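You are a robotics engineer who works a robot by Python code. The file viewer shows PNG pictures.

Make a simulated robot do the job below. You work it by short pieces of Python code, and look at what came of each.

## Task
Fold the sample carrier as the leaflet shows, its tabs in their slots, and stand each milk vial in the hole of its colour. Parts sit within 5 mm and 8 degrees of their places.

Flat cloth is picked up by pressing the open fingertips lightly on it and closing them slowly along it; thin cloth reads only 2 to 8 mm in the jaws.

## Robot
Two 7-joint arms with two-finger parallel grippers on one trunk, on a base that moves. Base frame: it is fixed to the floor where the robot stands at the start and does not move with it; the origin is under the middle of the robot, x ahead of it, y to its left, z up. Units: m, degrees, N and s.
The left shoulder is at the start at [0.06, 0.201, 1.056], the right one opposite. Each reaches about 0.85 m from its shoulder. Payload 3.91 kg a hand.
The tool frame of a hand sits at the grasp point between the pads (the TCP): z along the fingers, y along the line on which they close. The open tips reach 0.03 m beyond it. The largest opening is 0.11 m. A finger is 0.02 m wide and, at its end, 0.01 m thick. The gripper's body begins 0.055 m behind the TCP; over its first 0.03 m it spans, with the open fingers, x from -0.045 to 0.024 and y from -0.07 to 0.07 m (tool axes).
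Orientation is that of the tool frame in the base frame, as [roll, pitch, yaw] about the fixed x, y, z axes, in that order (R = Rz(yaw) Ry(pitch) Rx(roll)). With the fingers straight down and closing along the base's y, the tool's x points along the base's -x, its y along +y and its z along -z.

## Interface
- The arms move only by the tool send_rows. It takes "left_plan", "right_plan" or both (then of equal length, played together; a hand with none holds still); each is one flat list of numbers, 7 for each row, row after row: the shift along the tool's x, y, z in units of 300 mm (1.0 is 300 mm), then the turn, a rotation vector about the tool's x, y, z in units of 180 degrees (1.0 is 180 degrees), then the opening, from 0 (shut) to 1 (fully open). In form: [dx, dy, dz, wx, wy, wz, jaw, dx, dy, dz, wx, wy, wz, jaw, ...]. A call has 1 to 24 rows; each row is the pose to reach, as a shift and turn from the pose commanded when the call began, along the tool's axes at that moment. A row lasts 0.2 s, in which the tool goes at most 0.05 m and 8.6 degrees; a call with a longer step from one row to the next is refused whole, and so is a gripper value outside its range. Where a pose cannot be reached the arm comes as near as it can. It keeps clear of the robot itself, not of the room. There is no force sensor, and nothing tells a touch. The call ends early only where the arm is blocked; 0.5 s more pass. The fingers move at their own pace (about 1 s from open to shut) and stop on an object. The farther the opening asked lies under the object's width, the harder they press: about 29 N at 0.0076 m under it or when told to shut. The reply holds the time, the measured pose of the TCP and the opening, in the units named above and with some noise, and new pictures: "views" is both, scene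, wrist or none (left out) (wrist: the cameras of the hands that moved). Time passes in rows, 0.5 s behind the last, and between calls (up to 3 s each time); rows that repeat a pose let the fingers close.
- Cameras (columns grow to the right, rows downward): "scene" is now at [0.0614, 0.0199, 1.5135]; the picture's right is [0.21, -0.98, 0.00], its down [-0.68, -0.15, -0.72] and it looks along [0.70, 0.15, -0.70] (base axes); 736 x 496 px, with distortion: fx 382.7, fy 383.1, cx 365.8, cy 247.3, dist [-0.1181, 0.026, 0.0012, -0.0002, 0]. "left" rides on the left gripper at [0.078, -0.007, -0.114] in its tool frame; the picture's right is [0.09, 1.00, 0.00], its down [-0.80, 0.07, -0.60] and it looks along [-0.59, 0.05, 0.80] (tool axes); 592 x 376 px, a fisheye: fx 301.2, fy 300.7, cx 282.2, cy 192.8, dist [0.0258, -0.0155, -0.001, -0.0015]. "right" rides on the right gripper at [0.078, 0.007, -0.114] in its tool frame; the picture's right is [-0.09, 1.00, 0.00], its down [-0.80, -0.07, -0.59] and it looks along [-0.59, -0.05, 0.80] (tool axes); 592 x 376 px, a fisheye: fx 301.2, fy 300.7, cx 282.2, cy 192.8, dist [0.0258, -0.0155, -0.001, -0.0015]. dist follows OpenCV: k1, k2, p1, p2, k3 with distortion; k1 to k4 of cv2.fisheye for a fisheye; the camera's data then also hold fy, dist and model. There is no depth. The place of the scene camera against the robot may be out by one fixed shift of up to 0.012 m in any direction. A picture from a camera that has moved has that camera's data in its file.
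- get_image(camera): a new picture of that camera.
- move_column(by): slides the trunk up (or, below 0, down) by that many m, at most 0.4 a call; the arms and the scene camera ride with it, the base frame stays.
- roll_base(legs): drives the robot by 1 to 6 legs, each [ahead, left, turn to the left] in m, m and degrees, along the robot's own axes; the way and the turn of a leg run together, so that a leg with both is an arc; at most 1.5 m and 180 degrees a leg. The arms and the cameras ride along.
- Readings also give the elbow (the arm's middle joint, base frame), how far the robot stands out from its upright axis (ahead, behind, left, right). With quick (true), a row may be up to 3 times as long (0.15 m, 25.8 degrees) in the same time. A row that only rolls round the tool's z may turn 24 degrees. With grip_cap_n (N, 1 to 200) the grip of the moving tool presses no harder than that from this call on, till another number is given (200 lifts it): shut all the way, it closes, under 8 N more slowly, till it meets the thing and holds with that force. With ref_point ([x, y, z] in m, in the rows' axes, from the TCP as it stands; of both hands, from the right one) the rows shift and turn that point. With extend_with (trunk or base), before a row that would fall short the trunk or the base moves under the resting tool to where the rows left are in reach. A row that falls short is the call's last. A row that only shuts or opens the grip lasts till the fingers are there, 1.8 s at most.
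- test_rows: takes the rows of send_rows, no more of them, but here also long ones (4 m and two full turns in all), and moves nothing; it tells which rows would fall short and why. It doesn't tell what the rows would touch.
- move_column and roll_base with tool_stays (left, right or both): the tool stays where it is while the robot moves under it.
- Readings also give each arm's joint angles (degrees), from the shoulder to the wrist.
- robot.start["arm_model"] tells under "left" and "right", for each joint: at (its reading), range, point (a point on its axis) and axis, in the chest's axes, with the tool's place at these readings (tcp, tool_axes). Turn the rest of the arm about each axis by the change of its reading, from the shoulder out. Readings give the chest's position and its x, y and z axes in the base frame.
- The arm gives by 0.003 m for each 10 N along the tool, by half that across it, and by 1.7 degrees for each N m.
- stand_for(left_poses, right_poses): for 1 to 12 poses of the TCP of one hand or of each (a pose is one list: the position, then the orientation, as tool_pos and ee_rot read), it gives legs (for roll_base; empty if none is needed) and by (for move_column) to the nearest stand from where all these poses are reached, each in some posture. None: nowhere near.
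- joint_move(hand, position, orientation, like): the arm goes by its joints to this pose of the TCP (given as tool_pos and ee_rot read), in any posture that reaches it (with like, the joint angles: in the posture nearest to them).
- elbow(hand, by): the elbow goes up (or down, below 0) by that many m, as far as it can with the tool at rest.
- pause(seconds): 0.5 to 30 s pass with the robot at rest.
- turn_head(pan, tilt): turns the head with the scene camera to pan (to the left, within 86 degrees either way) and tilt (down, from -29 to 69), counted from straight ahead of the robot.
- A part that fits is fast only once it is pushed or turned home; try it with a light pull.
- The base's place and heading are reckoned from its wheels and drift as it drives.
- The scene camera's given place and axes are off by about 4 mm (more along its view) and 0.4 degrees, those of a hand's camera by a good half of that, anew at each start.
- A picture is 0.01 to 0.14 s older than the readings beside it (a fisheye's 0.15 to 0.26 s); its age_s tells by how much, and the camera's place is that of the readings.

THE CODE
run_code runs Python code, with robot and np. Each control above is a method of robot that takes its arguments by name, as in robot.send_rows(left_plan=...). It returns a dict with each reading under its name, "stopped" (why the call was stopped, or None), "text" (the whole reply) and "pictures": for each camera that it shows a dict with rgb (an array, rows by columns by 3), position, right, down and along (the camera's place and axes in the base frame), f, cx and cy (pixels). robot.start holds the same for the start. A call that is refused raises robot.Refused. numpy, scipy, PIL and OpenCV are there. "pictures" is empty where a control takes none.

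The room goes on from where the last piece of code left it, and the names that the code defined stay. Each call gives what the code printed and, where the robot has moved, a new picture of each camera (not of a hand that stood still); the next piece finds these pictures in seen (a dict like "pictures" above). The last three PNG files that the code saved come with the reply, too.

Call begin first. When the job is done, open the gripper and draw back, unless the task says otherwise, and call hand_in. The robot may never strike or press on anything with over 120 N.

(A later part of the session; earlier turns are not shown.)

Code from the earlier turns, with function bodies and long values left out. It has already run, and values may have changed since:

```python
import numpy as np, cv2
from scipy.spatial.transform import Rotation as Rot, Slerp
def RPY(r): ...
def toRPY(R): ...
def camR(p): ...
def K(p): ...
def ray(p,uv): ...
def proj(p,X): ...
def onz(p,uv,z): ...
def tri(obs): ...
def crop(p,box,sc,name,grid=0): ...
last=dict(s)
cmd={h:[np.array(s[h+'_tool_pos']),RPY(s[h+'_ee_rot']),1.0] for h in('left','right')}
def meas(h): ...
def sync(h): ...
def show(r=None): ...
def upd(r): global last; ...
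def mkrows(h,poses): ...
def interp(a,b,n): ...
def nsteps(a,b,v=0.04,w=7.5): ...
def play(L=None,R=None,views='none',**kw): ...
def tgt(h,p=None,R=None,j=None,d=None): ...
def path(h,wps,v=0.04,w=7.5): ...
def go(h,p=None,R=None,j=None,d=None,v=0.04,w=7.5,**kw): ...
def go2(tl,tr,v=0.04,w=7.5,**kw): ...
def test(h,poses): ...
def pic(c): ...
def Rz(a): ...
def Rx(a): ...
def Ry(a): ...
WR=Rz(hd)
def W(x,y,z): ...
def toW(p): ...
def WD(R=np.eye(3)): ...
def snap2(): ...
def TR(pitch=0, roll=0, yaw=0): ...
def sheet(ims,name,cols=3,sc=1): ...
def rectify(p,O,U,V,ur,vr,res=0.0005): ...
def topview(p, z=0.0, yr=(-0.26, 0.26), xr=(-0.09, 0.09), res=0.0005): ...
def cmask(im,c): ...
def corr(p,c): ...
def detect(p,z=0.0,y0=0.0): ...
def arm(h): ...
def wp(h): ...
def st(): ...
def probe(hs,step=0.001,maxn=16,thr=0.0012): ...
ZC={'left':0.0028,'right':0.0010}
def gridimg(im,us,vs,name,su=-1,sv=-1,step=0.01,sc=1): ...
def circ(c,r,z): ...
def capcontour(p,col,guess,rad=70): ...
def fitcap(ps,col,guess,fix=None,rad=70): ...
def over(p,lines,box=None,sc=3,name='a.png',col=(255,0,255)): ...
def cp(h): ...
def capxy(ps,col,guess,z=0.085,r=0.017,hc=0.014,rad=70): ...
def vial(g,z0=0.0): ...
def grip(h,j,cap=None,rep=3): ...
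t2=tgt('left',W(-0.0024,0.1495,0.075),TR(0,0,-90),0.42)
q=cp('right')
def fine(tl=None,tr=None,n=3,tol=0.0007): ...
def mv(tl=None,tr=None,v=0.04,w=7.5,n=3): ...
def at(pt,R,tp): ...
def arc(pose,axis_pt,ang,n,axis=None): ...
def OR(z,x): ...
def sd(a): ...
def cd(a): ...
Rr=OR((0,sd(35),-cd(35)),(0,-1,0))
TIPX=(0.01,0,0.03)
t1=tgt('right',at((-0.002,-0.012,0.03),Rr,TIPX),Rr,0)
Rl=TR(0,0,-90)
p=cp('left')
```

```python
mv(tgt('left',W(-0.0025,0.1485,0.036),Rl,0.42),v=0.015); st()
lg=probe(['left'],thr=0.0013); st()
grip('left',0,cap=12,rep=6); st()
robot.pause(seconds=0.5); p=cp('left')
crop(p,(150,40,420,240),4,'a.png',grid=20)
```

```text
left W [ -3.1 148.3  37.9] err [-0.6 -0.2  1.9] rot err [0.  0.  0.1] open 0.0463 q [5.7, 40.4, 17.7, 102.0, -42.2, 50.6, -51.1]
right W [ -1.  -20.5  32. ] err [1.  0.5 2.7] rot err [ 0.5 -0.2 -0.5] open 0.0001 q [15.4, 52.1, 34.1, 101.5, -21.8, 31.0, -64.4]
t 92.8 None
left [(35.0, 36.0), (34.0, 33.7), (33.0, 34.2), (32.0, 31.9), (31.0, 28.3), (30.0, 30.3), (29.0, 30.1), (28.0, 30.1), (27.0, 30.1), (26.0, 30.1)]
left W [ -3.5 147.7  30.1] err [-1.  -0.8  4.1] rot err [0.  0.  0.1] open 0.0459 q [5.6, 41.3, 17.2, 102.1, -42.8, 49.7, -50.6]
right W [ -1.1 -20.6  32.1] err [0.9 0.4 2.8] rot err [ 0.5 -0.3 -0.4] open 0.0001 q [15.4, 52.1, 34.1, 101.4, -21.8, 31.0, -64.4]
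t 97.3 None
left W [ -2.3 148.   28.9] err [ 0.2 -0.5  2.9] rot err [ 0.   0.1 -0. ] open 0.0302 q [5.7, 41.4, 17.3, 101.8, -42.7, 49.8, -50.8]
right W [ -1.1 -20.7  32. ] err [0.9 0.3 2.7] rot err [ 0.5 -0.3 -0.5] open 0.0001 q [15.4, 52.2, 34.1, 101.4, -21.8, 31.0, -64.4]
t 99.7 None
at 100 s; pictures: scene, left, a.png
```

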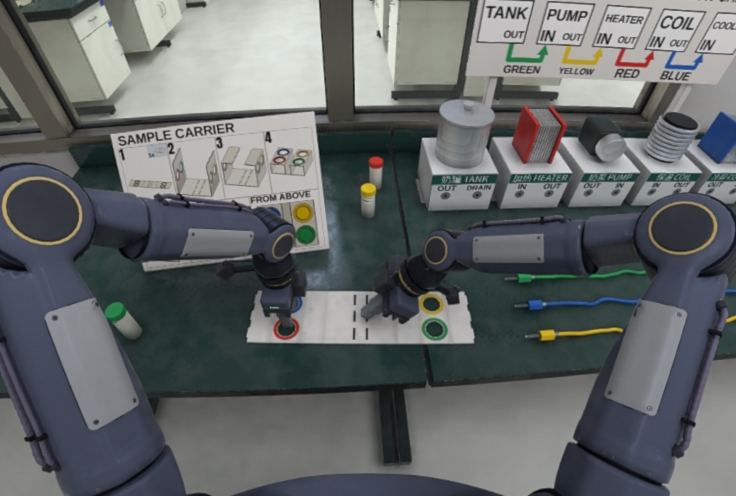

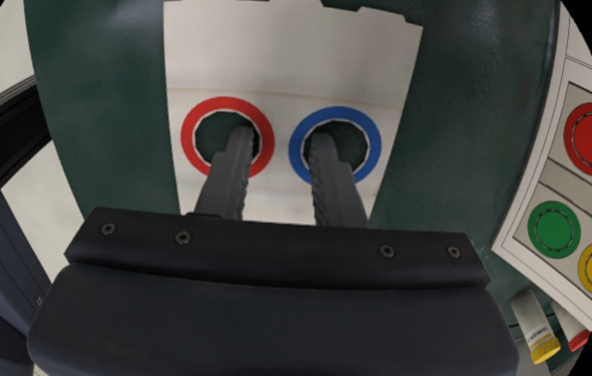

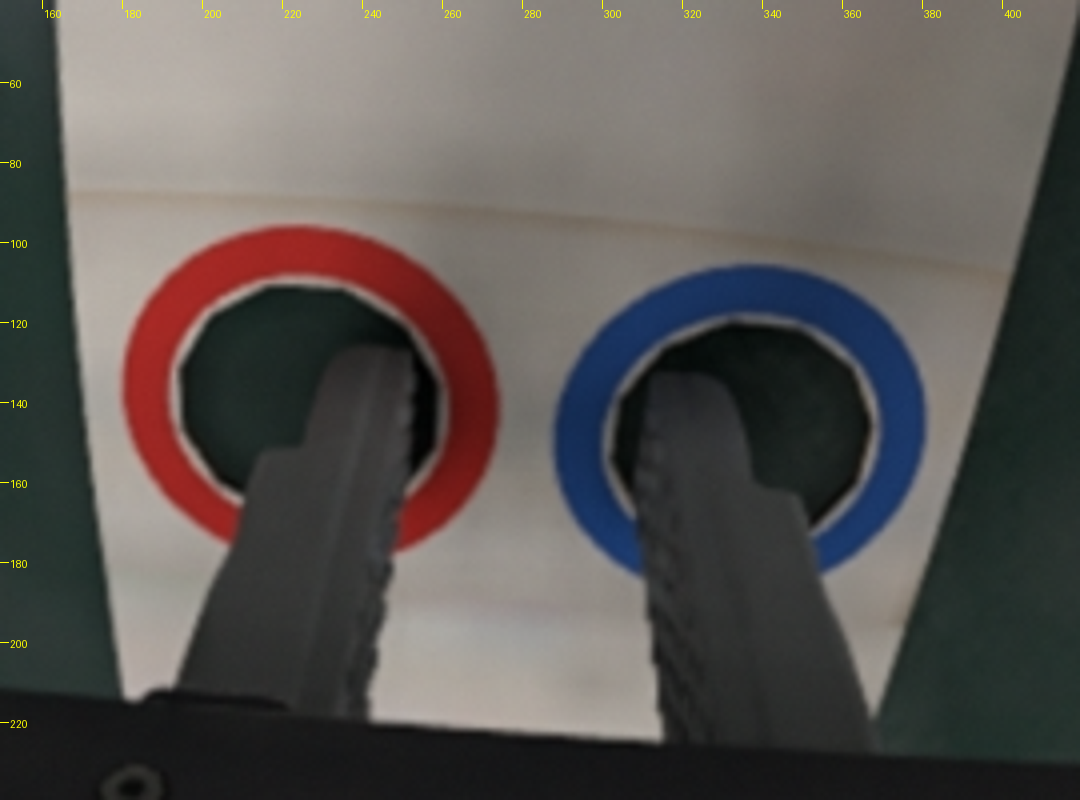

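```python
go('left',d=[0,0,0.003],v=0.003)
HL=(0,0.0743,0.0015)
seq=arc(cmd['left'],HL,12,6); print(test('left',arc(cmd['left'],HL,38,4)))
play(L=seq); st()
robot.pause(seconds=0.5); p=cp('left'); S=pic('scene')
crop(S,(200,220,420,370),5,'a.png',grid=20)
```

```text
every row is in reach
left W [ -0.6 140.9  43.4] err [ 1.9 -0.3 -0.4] rot err [ 0.4 -0.1  0.2] open 0.0282 q [-4.9, 42.8, 12.4, 100.0, -48.5, 58.6, -41.3]
right W [ -0.6 -20.6  31.7] err [1.4 0.4 2.4] rot err [ 0.4 -0.2 -0.6] open 0.0001 q [15.3, 52.1, 34.1, 101.4, -21.7, 31.2, -64.3]
t 103.0 None
at 104 s; pictures: scene, left, a.png
```

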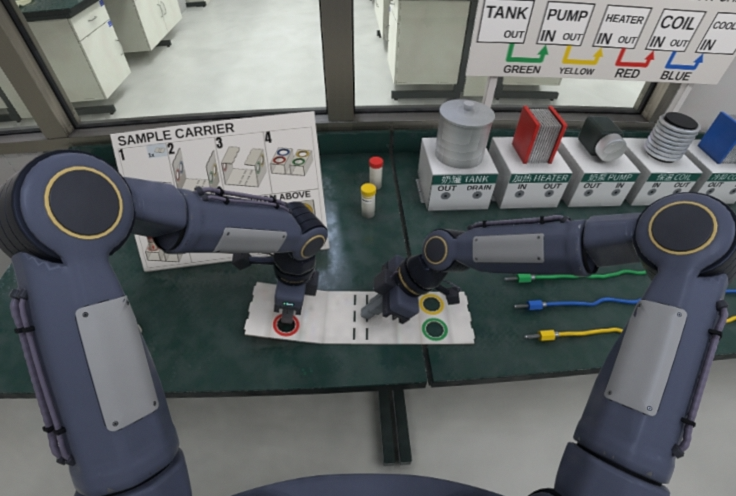

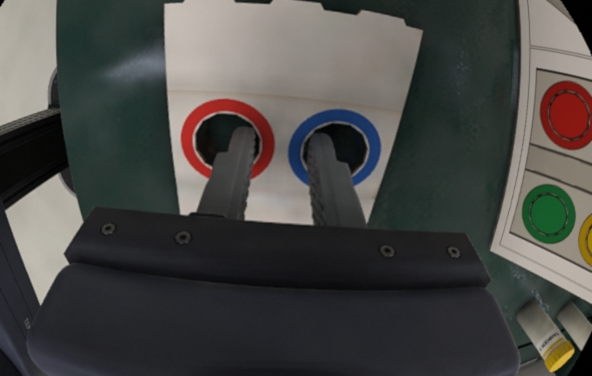

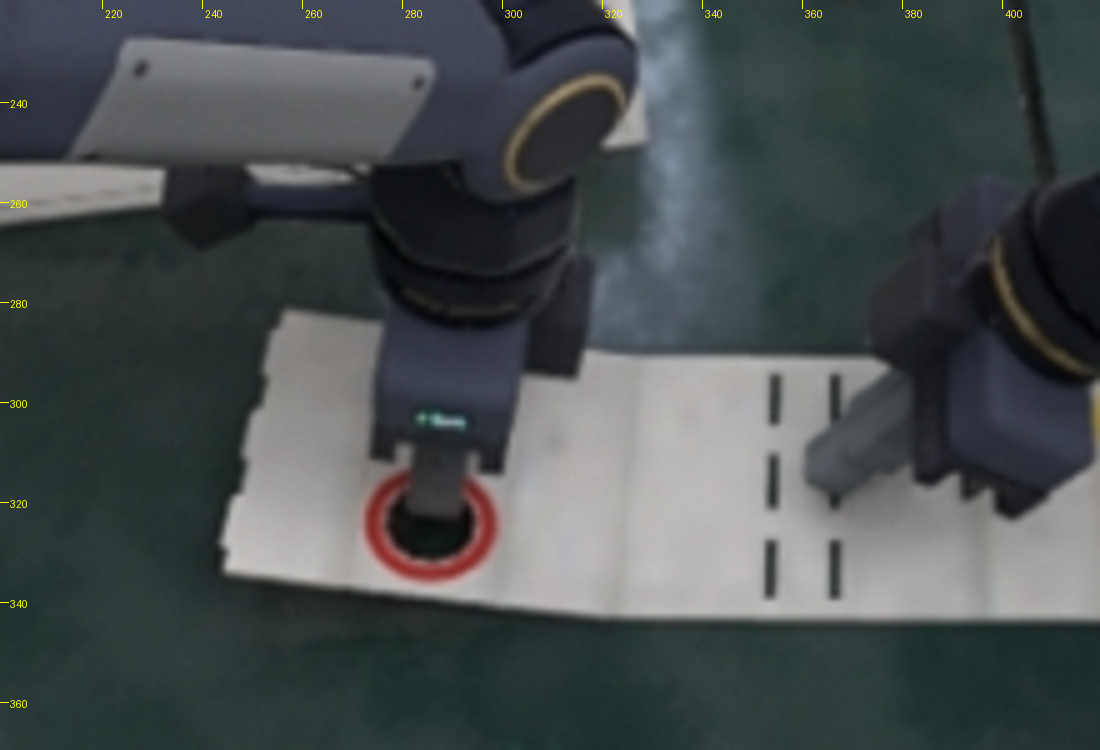

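```python
play(L=arc(cmd['left'],HL,14,6)); st()
if last['left_opening']>0.025 and not last['stopped']:
    play(L=arc(cmd['left'],HL,14,6)); st()
robot.pause(seconds=0.5); p=cp('left'); S=pic('scene')
crop(S,(200,220,420,370),5,'a.png',grid=20)
```

```text
left W [ -2.1 128.8  58.6] err [ 0.4 -0.2 -0.1] rot err [ 0.5 -0.1  0.2] open 0.0282 q [-15.2, 47.2, 8.5, 95.8, -52.6, 70.7, -34.3]
right W [ -0.5 -20.7  31.6] err [1.5 0.3 2.3] rot err [ 0.4 -0.2 -0.5] open 0.0001 q [15.3, 52.1, 34.1, 101.4, -21.8, 31.2, -64.3]
t 105.1 None
left W [ -2.7 112.9  70.5] err [-0.2 -0.6  0.2] rot err [ 0.9 -0.2  0.3] open 0.0282 q [-22.9, 53.9, 5.9, 90.3, -55.6, 83.6, -29.7]
right W [ -0.6 -21.1  31.6] err [ 1.4 -0.1  2.3] rot err [ 0.4 -0.2 -0.5] open 0.0001 q [15.3, 51.9, 34.1, 101.4, -21.7, 31.4, -64.3]
t 106.6 None
at 107 s; pictures: scene, left, a.png
```

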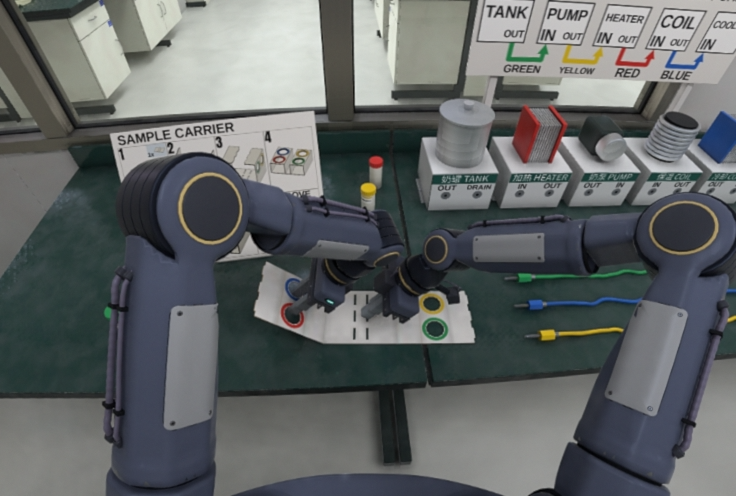

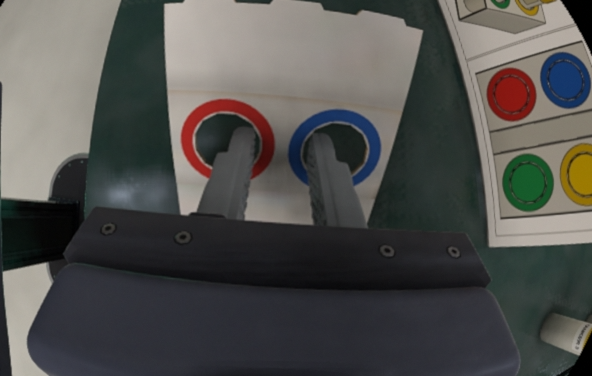

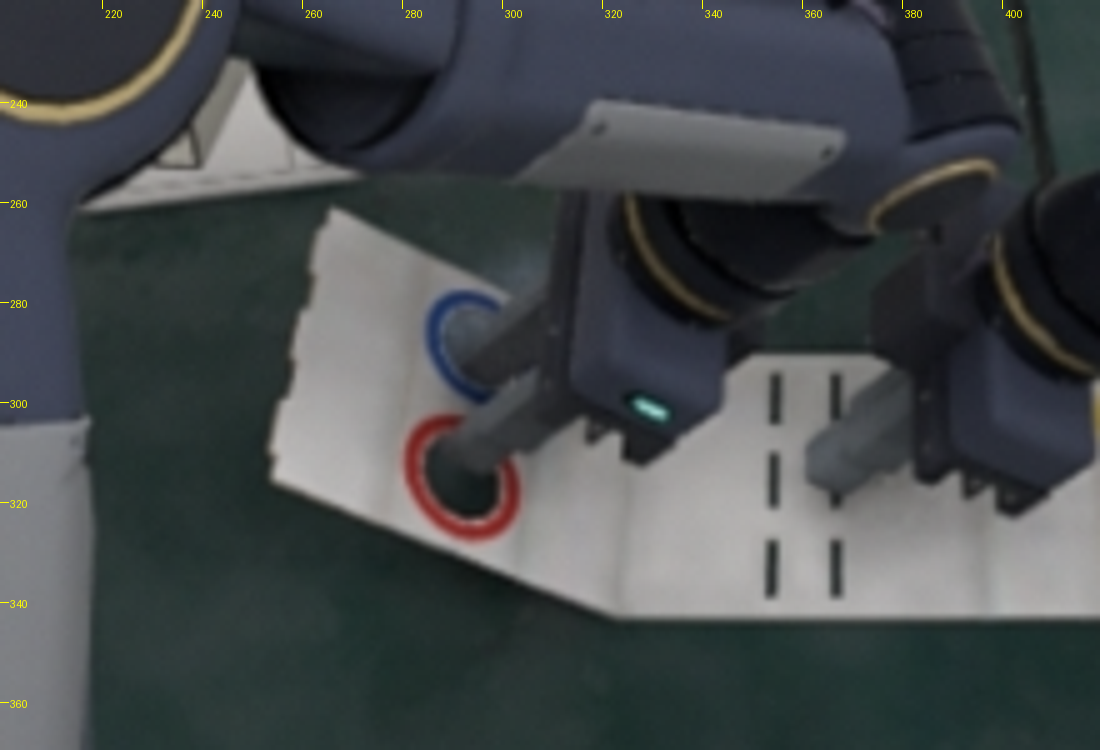

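```python
grip('left',0.40,rep=3)
zt=cmd['left'][1][:,2]
go('left',d=-zt*0.012+WR@np.array([0,0.003,0.008]),v=0.006)
go('left',p=W(-0.003,0.13,0.15),R=TR(0,0,-90),v=0.02,w=6); st()
robot.pause(seconds=0.5); p=cp('left'); S=pic('scene')
# blank model
GE=dict(slot=0.0125,c1=0.0707,wall=0.046,top=0.058,flap=0.0445,tab=0.003,hw=0.061,hx=0.0292,t=0.003)
def chain(side,ang,cy=0.0,z0=0.0015):
    P=[np.array([cy+side*GE['c1'],z0])]; a=0; D=[]
    for L,t in zip((GE['wall'],GE['top'],GE['flap']),ang):
        a+=t; d=np.array([side*cd(a),sd(a)]); D.append(d); P.append(P[-1]+L*d)
    return P,D
def blank(pose,aL,aR,off=0.0015):
    # pose: cx,cy,yaw,z0 ; off: offset toward the printed-up (inner) face
    cx,cy,yaw,z0=pose; Q=Rz(yaw); T=lambda x,y,z: W(*(Q@np.array([x,y,0])+np.array([cx,cy,z+z0])))
    L=[]; hw=GE['hw']
    seg=lambda a,b:[T(*(np.array(a)*(1-t)+np.array(b)*t)) for t in np.linspace(0,1,6)]
    for sx in(-1,1): L.append(seg((sx*hw,-GE['c1'],off),(sx*hw,GE['c1'],off)))
    for side,ang in((1,aL),(-1,aR)):
        P,D=chain(side,ang,0,0); N=[np.array([-d[1]*side,d[0]*side]) for d in D]
        for i in range(3):
            a=P[i]+off*N[i]; b=P[i+1]+off*N[i]
            for sx in(-1,1): L.append(seg((sx*hw,*a),(sx*hw,*b)))
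            L.append(seg((-hw,*a),(hw,*a)))
        L.append(seg((-hw,*b),(hw,*b)))
        c=(P[1]+P[2])/2+off*N[1]
        for sx in(-1,1):
            L.append([T(sx*GE['hx']+0.01775*np.cos(t),*(c+D[1]*0.01775*np.sin(t))) for t in np.linspace(0,2*np.pi,25)])
        for xc in(-0.0393,0,0.0393):
            y=side*GE['slot']; L.append([T(xc+a*0.0127,y+b_*0.0023,0.0015) for a,b_ in((-1,-1),(1,-1),(1,1),(-1,1),(-1,-1))])
            e=P[3]+off*N[2]; f=e+D[2]*GE['tab']
            L.append([T(xc-0.0115,*e),T(xc-0.010,*f),T(xc+0.010,*f),T(xc+0.0115,*e)])
    return [np.array(l) for l in L]
BL={'left':[-0.0025,0.0052,-0.3,0.0012],'right':[-0.002,0.0085,-0.3,-0.0003]}
over(p,blank(BL['left'],(20,0,0),(0,0,0)),(100,0,480,260),3.5,'a.png')
crop(S,(200,220,420,370),5,'b.png',grid=20)
```

```text
left W [ -3.3 129.4 150.7] err [-0.3 -0.6  0.7] rot err [ 0.2 -0.3  0.1] open 0.0441 q [-1.0, 29.8, 19.6, 95.7, -31.7, 66.3, -55.7]
right W [ -0.6 -21.1  31.7] err [ 1.4 -0.1  2.4] rot err [ 0.3 -0.1 -0.4] open 0.0001 q [15.3, 51.9, 34.1, 101.3, -21.7, 31.4, -64.3]
t 111.5 None
at 112 s; pictures: scene, left, a.png, b.png
```

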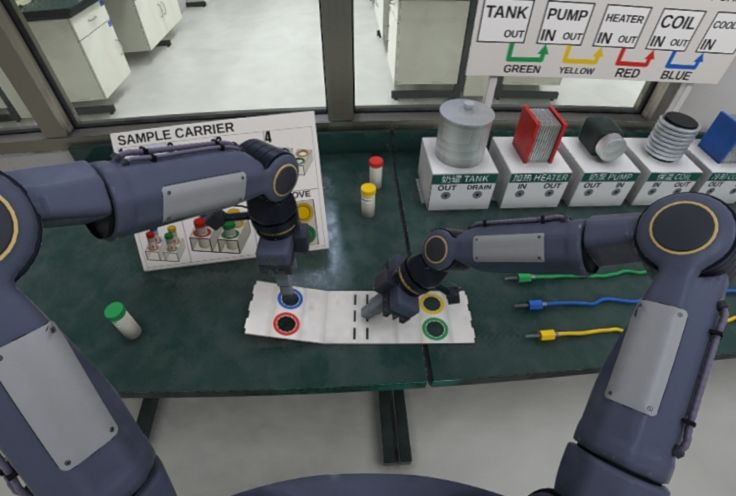

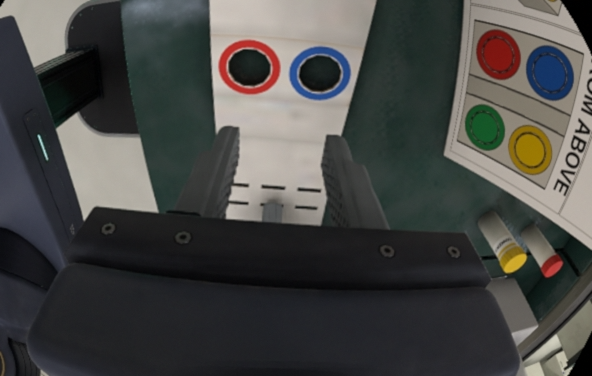

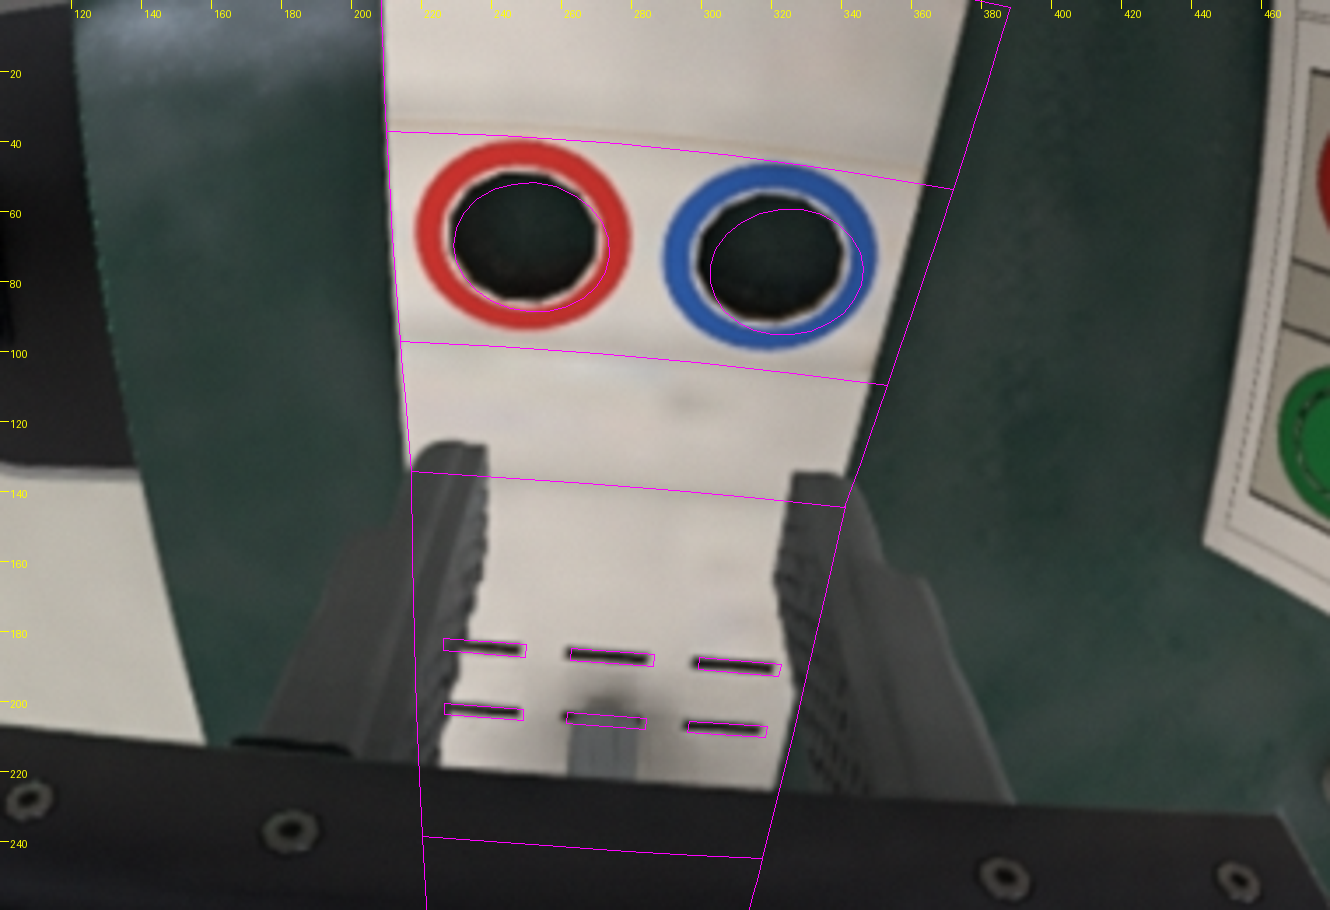

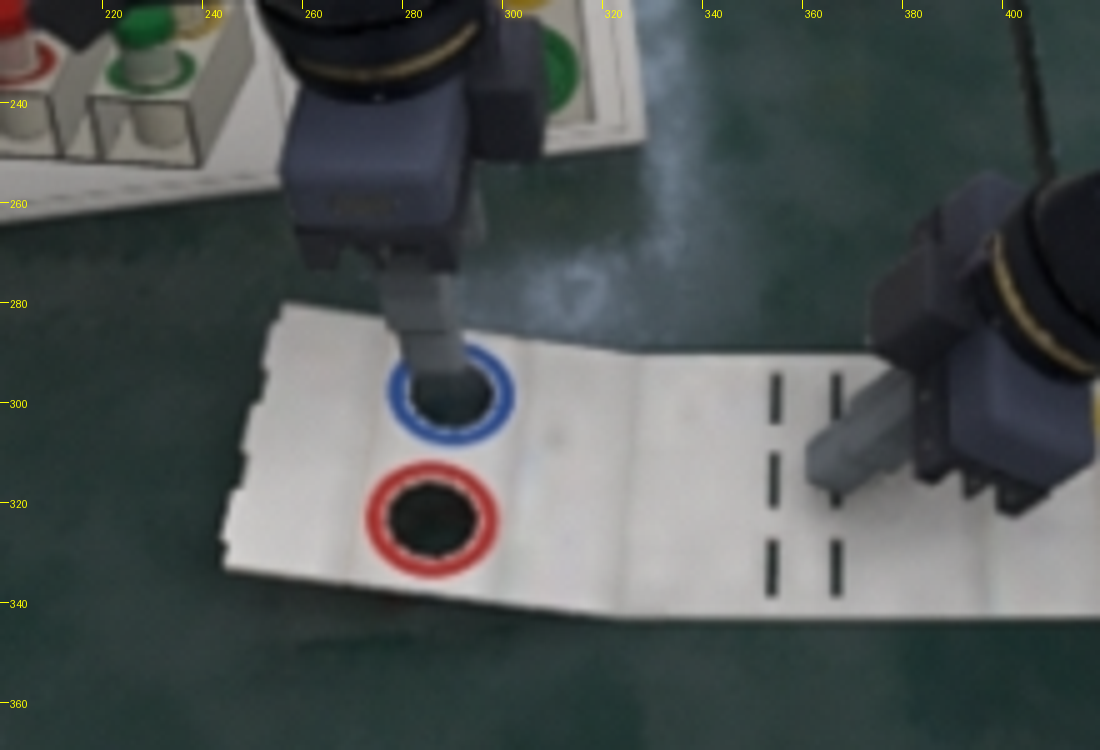

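```python
go('right',d=[0,0,0.02],v=0.01)
Rr=TR(0,0,90); Rl=OR((0,-sd(35),-cd(35)),(0,1,0))
mv(None,tgt('right',W(-0.002,-0.1378,0.085),Rr,0.42),n=0)
t1=tgt('left',at((-0.002,0.026,0.05),Rl,TIPX),Rl,0); print(test('left',[t1]))
mv(t1,None,n=0)
mv(tgt('left',at((-0.002,0.026,0.009),Rl,TIPX),Rl,0),tgt('right',W(-0.002,-0.1378,0.05),Rr,0.42),v=0.015); st()
lg=probe(['left'],thr=0.0025); st()
robot.pause(seconds=0.5); q=cp('right')
gridimg(*topview(q,ZC['right'],(-0.24,-0.04),(-0.08,0.08),0.00025),'a.png')
```

```text
every row is in reach
left W [-2.6 35.3 38.7] err [-0.6  0.3 -0.6] rot err [ 0.4 -0.4 -0. ] open 0.0005 q [17.2, 47.4, 30.9, 102.6, -14.0, 33.6, -74.2]
right W [  -2.9 -137.4   50.5] err [-0.9  0.4  0.5] rot err [-0.4  0.5  0.1] open 0.0468 q [-0.6, 40.6, 15.9, 100.2, -38.9, 52.9, -49.2]
t 119.3 None
left [(38.3, 38.3), (37.3, 36.5), (36.3, 34.3), (35.3, 34.3), (34.3, 32.6), (33.3, 31.4), (32.3, 31.3), (31.3, 31.2), (30.3, 31.1), (29.3, 31.0), (28.3, 31.0)]
left W [-3.1 34.8 31. ] err [-1.1 -0.2  2.7] rot err [ 0.2 -0.2 -0.2] open 0.0004 q [17.4, 48.5, 30.7, 102.5, -14.2, 33.0, -74.6]
right W [  -2.6 -138.5   50. ] err [-0.6 -0.7 -0. ] rot err [-0.2  0.3 -0. ] open 0.0468 q [-0.4, 40.5, 15.9, 100.3, -38.9, 52.6, -49.4]
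t 123.7 None
at 124 s; pictures: scene, right, left, a.png
```

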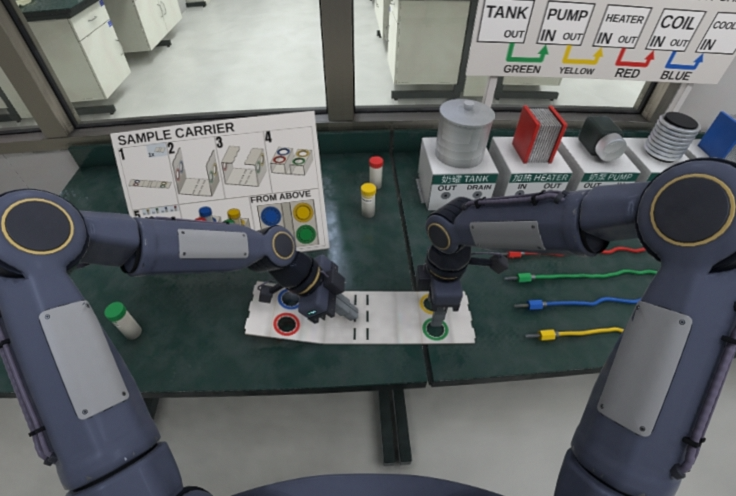

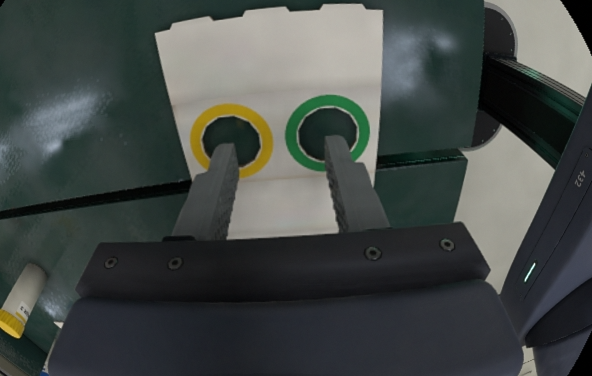

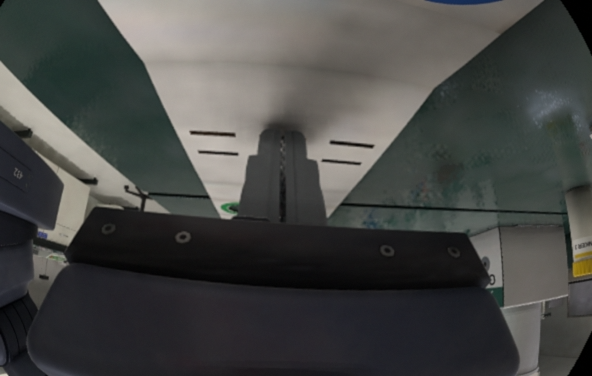

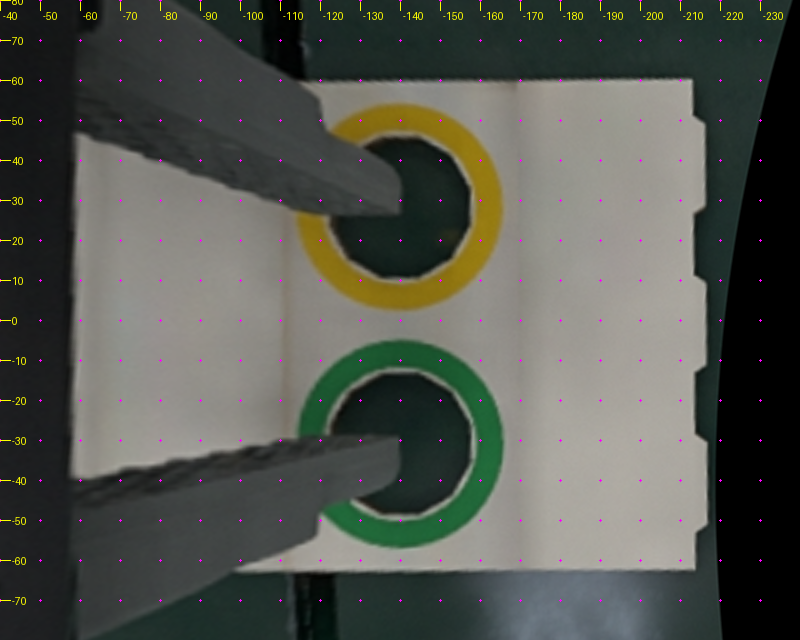

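```python
mv(None,tgt('right',W(-0.0023,-0.1395,0.035),Rr,0.42),v=0.01); st()
lg=probe(['right'],thr=0.0016); st()
grip('right',0,cap=12,rep=6); st()
robot.pause(seconds=0.5); q=cp('right')
crop(q,(150,40,420,240),4,'a.png',grid=20)
```

```text
left W [-3.  34.8 30.9] err [-1.  -0.2  2.6] rot err [ 0.2 -0.1 -0.3] open 0.0004 q [17.5, 48.6, 30.7, 102.4, -14.3, 33.0, -74.7]
right W [  -4.1 -140.8   35.7] err [-1.8 -1.3  0.7] rot err [-0.3 -0.1  0.3] open 0.0468 q [1.0, 42.2, 16.5, 101.3, -41.7, 50.5, -47.8]
t 127.1 None
right [(34.0, 34.3), (33.0, 33.1), (32.0, 32.4), (31.0, 30.5), (30.0, 30.0), (29.0, 29.8), (28.0, 29.8), (27.0, 29.7)]
left W [-3.  34.8 30.9] err [-1.  -0.2  2.6] rot err [ 0.2 -0.2 -0.3] open 0.0004 q [17.5, 48.7, 30.7, 102.4, -14.3, 33.0, -74.7]
right W [  -2.9 -142.5   29.7] err [-0.6 -3.   2.7] rot err [-0.3 -0.1  0.3] open 0.0467 q [1.1, 42.9, 16.1, 101.2, -42.1, 49.9, -47.6]
t 130.5 None
left W [-2.9 34.7 30.9] err [-0.9 -0.3  2.6] rot err [-0.1 -0.2 -0.2] open 0.0004 q [17.5, 48.7, 30.7, 102.3, -14.3, 32.9, -74.7]
right W [  -2.8 -142.2   29.7] err [-0.5 -2.7  2.7] rot err [-0.   0.1  0.4] open 0.0294 q [1.4, 42.9, 16.3, 101.1, -41.9, 49.7, -47.9]
t 133.1 None
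at 134 s; pictures: scene, right, a.png
```

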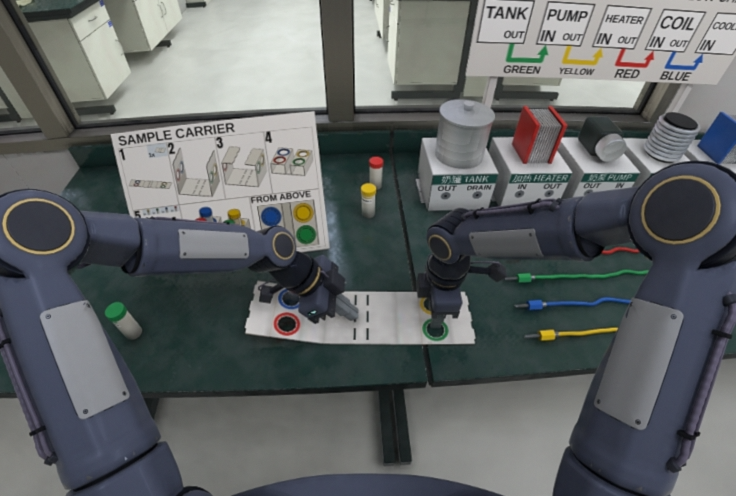

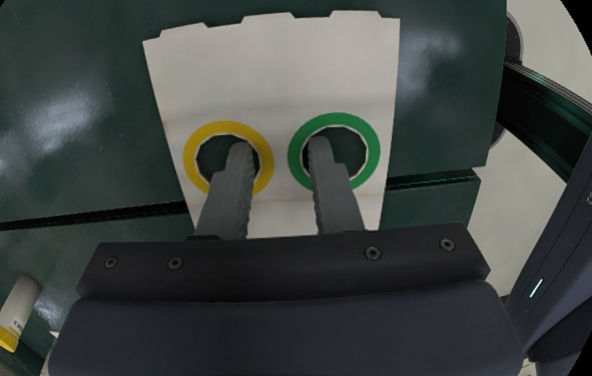

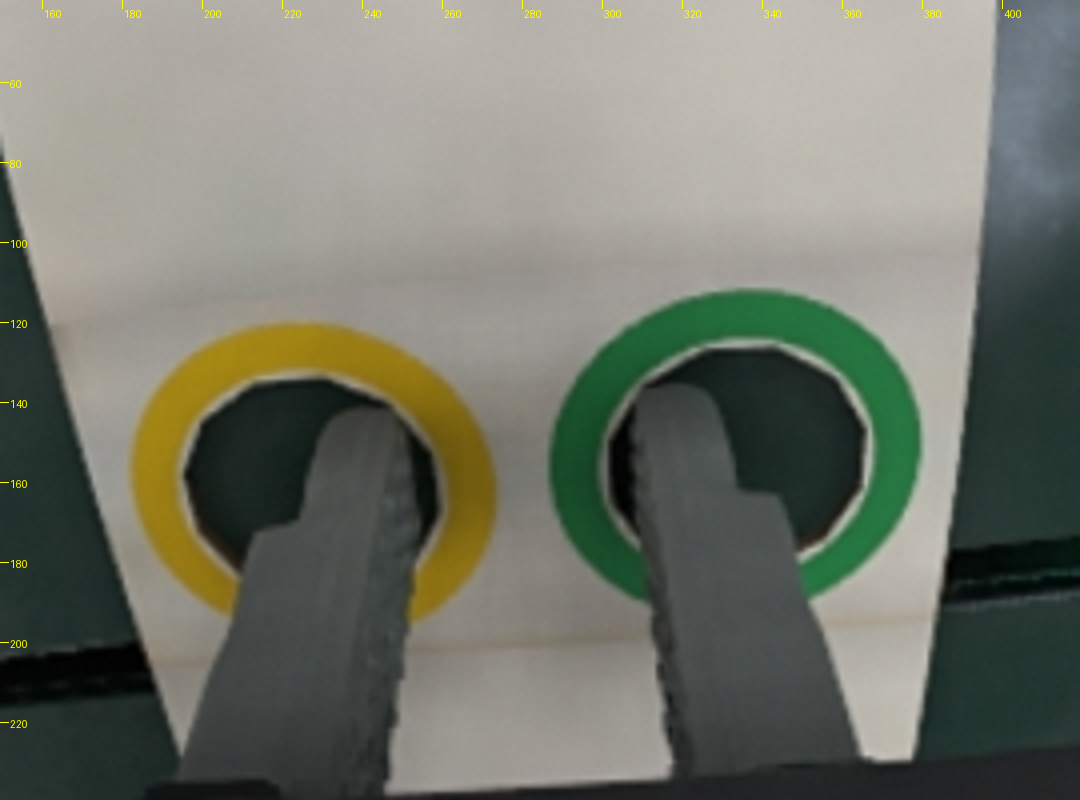

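```python
go('right',d=[0,0,0.002],v=0.003)
HR=(0,-0.065,0.0005)
play(R=arc(cmd['right'],HR,-12,6)); st()
for k in range(2):
    if last['right_opening']>0.025 and not last['stopped']:
        play(R=arc(cmd['right'],HR,-14,6)); st()
robot.pause(seconds=0.5); q=cp('right'); S=pic('scene')
crop(S,(300,220,520,370),5,'a.png',grid=20)
```

```text
left W [-2.9 35.5 32. ] err [-0.9  0.5  3.7] rot err [ 0.1 -0.1 -0.4] open 0.0004 q [17.5, 48.7, 30.7, 102.4, -14.2, 32.8, -74.7]
right W [  -2.7 -133.6   41.9] err [-0.4 -1.6 -2. ] rot err [-0.   0.2  0.3] open 0.0286 q [-8.8, 44.9, 11.8, 98.4, -46.7, 59.2, -39.7]
t 135.5 None
left W [-2.9 35.5 32. ] err [-0.9  0.5  3.7] rot err [ 0.1 -0.1 -0.4] open 0.0004 q [17.5, 48.6, 30.7, 102.4, -14.2, 32.9, -74.7]
right W [  -3.6 -122.    58.5] err [-1.3 -2.5 -0.3] rot err [-0.6  0.1  0. ] open 0.0283 q [-19.0, 49.7, 7.8, 93.5, -50.3, 71.9, -33.0]
t 137.4 None
left W [-2.7 35.7 32. ] err [-0.7  0.7  3.7] rot err [ 0.1 -0.1 -0.3] open 0.0004 q [17.5, 48.6, 30.7, 102.5, -14.2, 32.8, -74.7]
right W [  -3.9 -104.8   70.2] err [-1.6 -1.1 -0. ] rot err [-0.2  0.1  0. ] open 0.0282 q [-26.7, 56.2, 4.3, 87.3, -52.4, 83.8, -29.9]
t 138.9 None
at 139 s; pictures: scene, right, a.png
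```

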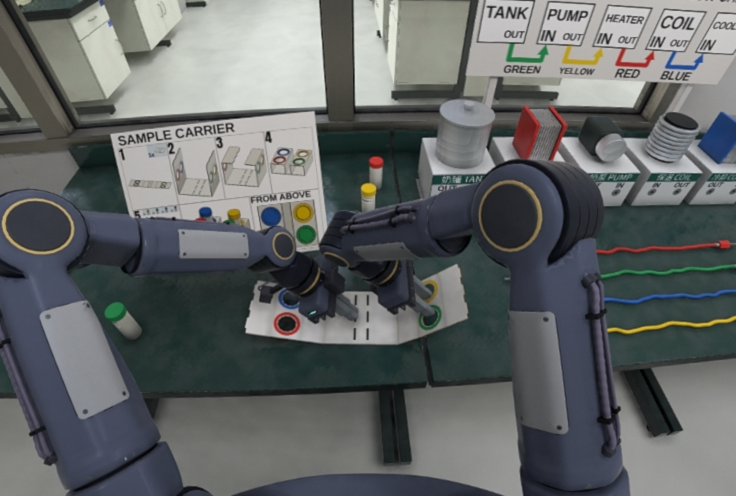

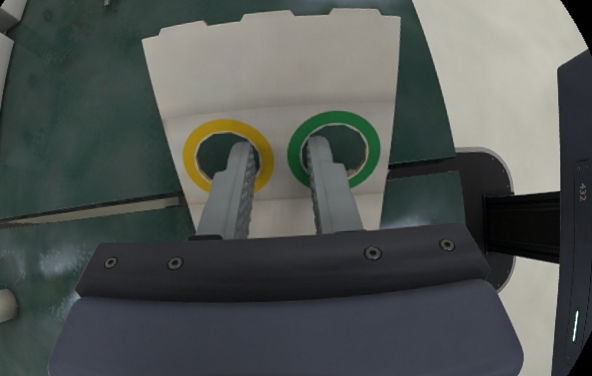

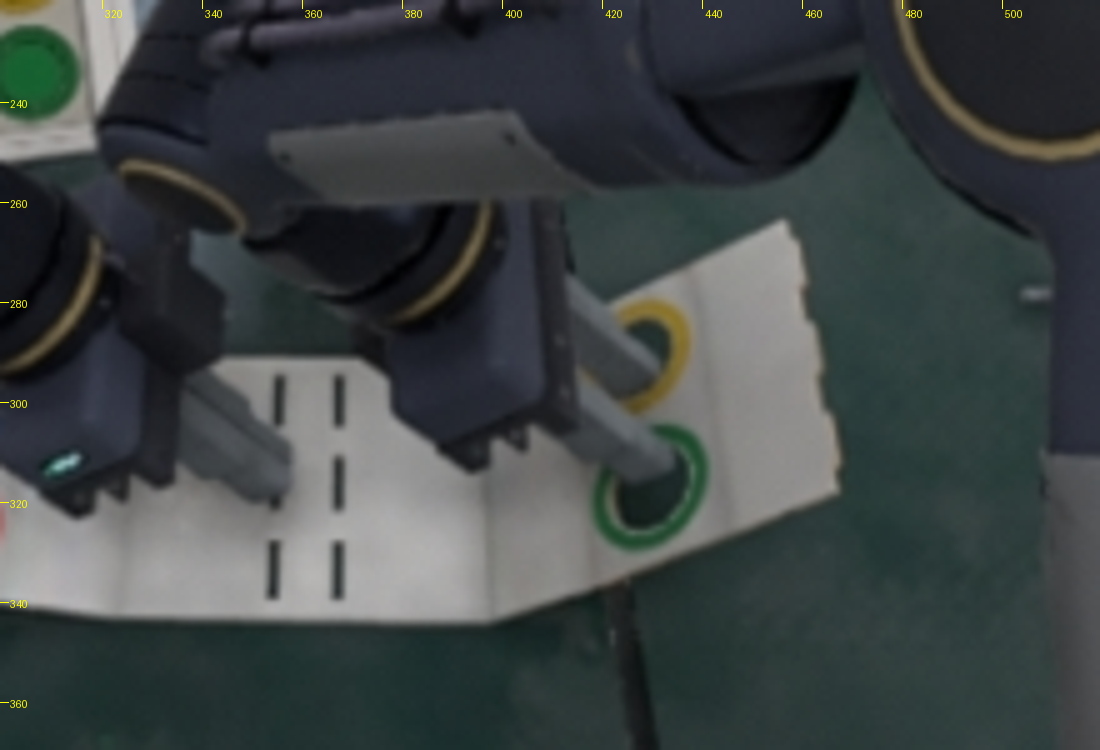

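```python
grip('right',0.40,rep=3)
zt=cmd['right'][1][:,2]
go('right',d=-zt*0.012+WR@np.array([0,-0.003,0.008]),v=0.006)
go('right',p=W(-0.003,-0.14,0.13),R=TR(0,0,90),v=0.02,w=6)
UP=(-0.01,0,0.03)
def PR(s,a=45): return OR((0,-s*sd(a),-cd(a)),(0,s,0))
def push(h,s,r,th,x=0.0,a=45):
    cx,cy,_,z0=BL[h]
    return (at((cx+x,cy+s*(GE['c1']+r*cd(th)+0.0012*sd(th)),z0+r*sd(th)-0.0012*cd(th)),PR(s,a),UP),PR(s,a),0)
def pushyz(h,s,y,z,x=0.0,a=45):
    cx,cy,_,z0=BL[h]
    return (at((cx+x,cy+s*y,z),PR(s,a),UP),PR(s,a),0)
t1=pushyz('right',-1,0.24,0.08); t2=pushyz('right',-1,0.237,0.021)
print(test('right',[t1,t2]+[push('right',-1,r,th) for r,th in((0.138,20),(0.138,45),(0.09,75),(0.042,95),(0.042,120))]))
mv(None,t1,n=0); mv(None,t2,v=0.015); st()
robot.pause(seconds=0.5); q=cp('right'); S=pic('scene')
over(q,blank(BL['right'],(13,0,0),(13,0,0)),(60,40,520,260),3,'a.png')
crop(S,(340,220,560,370),5,'b.png',grid=20)
```

```text
every row is in reach
left W [-2.7 35.6 32.1] err [-0.7  0.6  3.8] rot err [ 0.2 -0.4 -0.1] open 0.0004 q [17.4, 48.6, 30.6, 102.5, -14.3, 32.8, -74.7]
right W [  -2.7 -256.8   35.3] err [0. 0. 0.] rot err [-0.  0.  0.] open 0.0003 q [45.7, 44.6, 30.8, 92.6, 2.9, 56.5, -112.7]
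t 147.7 None
at 148 s; pictures: scene, right, a.png, b.png
```

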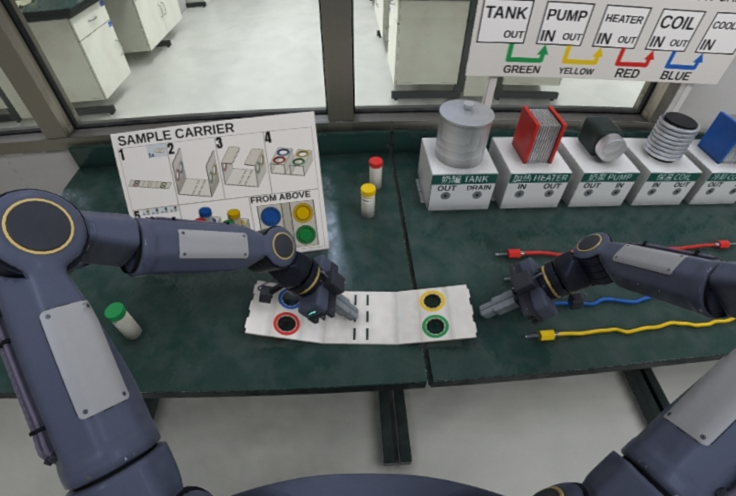

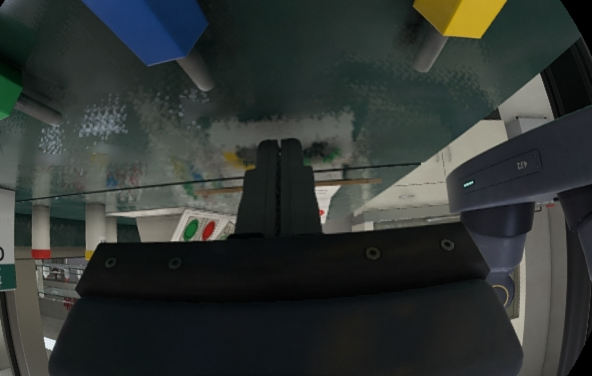

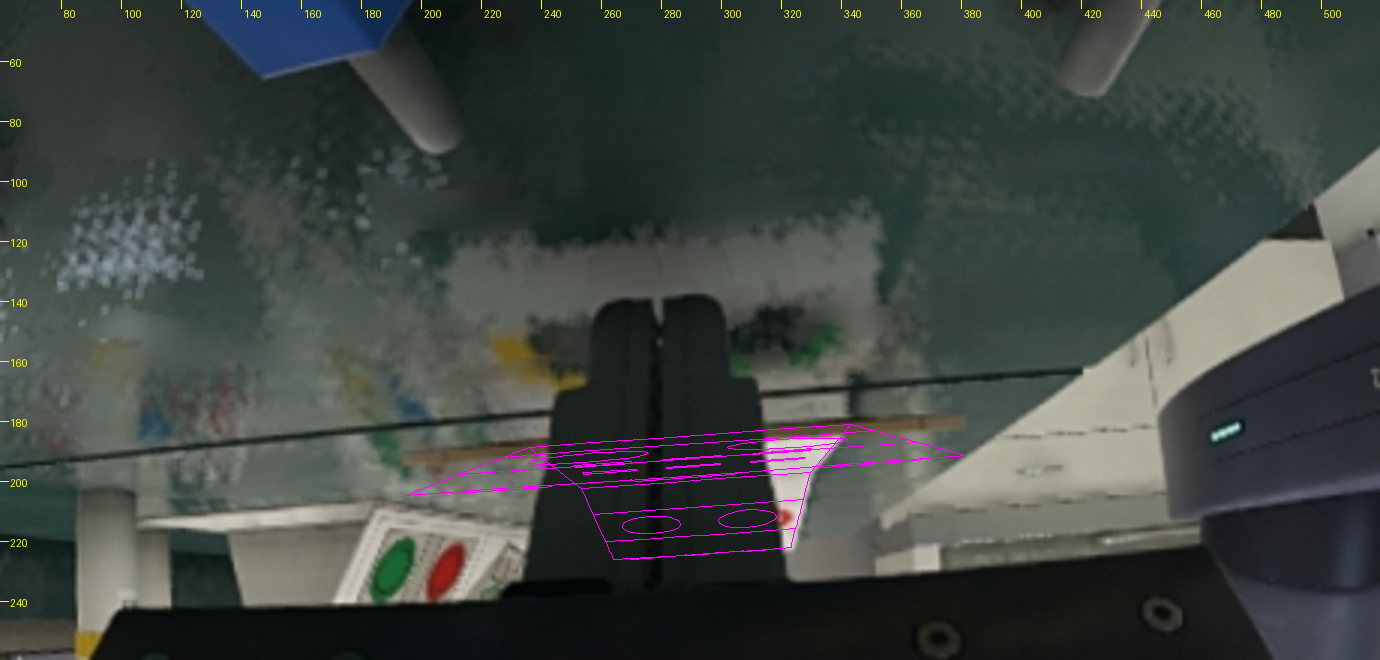

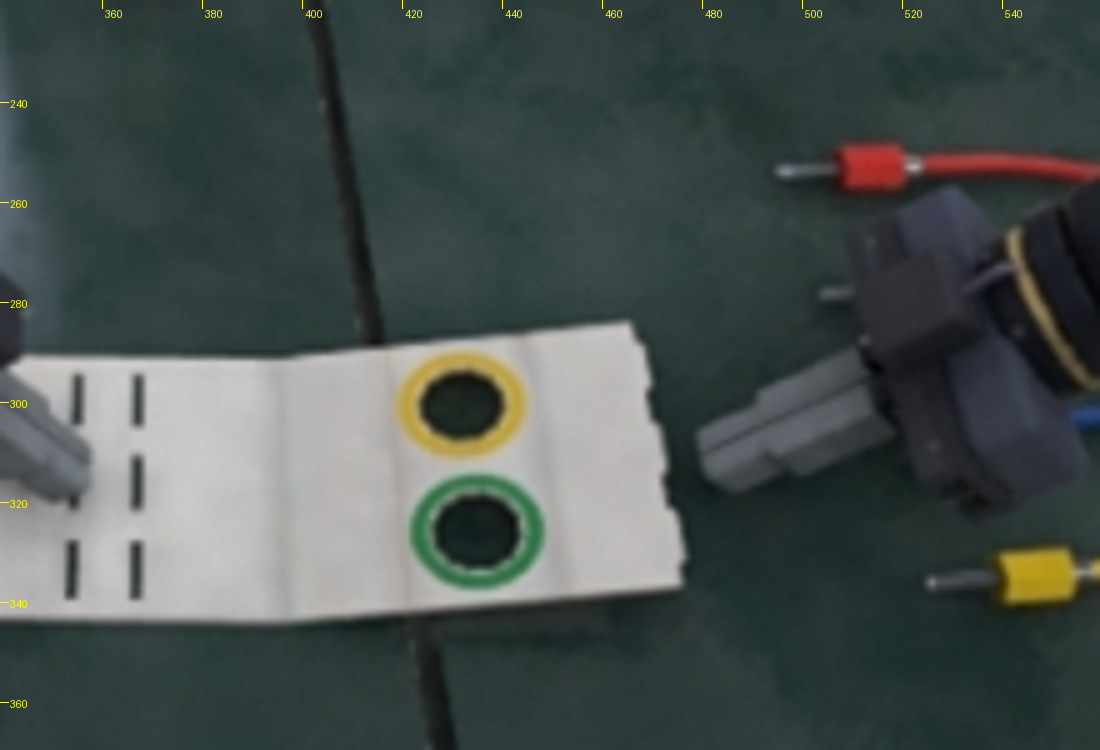

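```python
sync('right')
play(R=path('right',[pushyz('right',-1,0.228,0.0185),pushyz('right',-1,0.207,0.0185)],v=0.005)); st()
robot.pause(seconds=0.4); q=cp('right')
wps=[push('right',-1,0.137,th) for th in range(10,46,3)]+[push('right',-1,r,th) for r,th in((0.132,48),(0.126,52),(0.12,56),(0.112,60))]
play(R=path('right',wps,v=0.01)); st()
robot.pause(seconds=0.4); S=pic('scene')
crop(q,(60,40,520,260),3,'a.png')
crop(S,(320,220,540,370),5,'b.png',grid=20)
```

```text
left W [-2.6 35.6 32.1] err [-0.6  0.6  3.8] rot err [ 0.2 -0.4 -0.1] open 0.0004 q [17.4, 48.6, 30.6, 102.5, -14.3, 32.8, -74.7]
right W [  -0.4 -227.3   32.2] err [ 1.6 -0.5 -0.4] rot err [-0.2  0.1  0.1] open 0.0003 q [42.6, 45.2, 30.7, 95.3, 2.7, 52.0, -110.2]
t 150.1 None
Traceback (most recent call last):
  File "code31", line 4, in <module>
    robot.pause(seconds=0.4); q=cp('right')
    ~~~~~~~~~~~^^^^^^^^^^^^^
Refused: 0.4 is not a number from 0.5 to 30
at 150 s; pictures: scene, right
```

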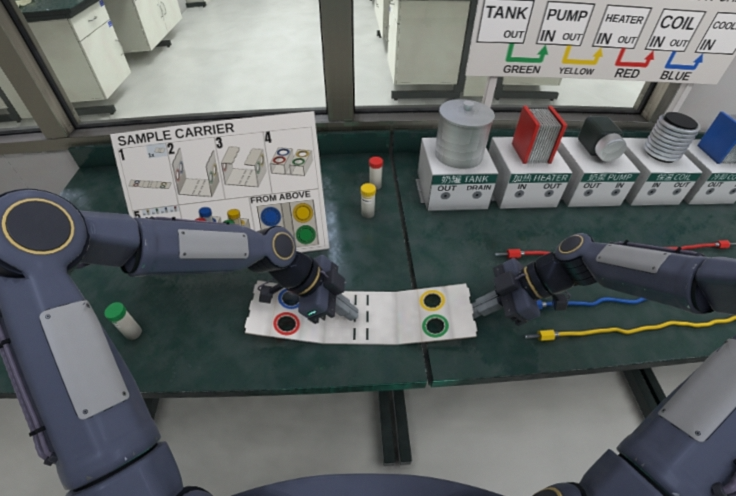

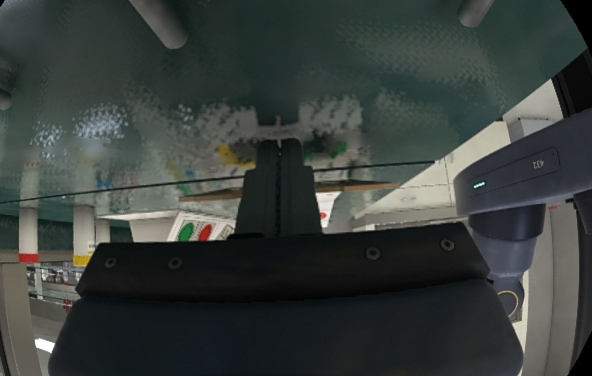

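```python
def rest(t=0.5): return upd(robot.pause(seconds=t))
play(R=path('right',[push('right',-1,0.137,th) for th in range(10,36,3)],v=0.01)); st()
rest(); S=pic('scene'); q=cp('right')
crop(S,(320,220,540,370),5,'b.png',grid=20)
```

```text
left W [-2.7 35.5 32. ] err [-0.7  0.5  3.7] rot err [ 0.1 -0.5 -0.1] open 0.0005 q [17.4, 48.6, 30.6, 102.5, -14.3, 32.8, -74.7]
right W [  -1.6 -204.2   87.7] err [ 0.4  0.6 -1.8] rot err [-0.2  0.1 -0. ] open 0.0003 q [39.9, 38.2, 33.4, 97.3, 5.2, 54.6, -104.8]
t 152.3 None
at 153 s; pictures: scene, right, b.png
```

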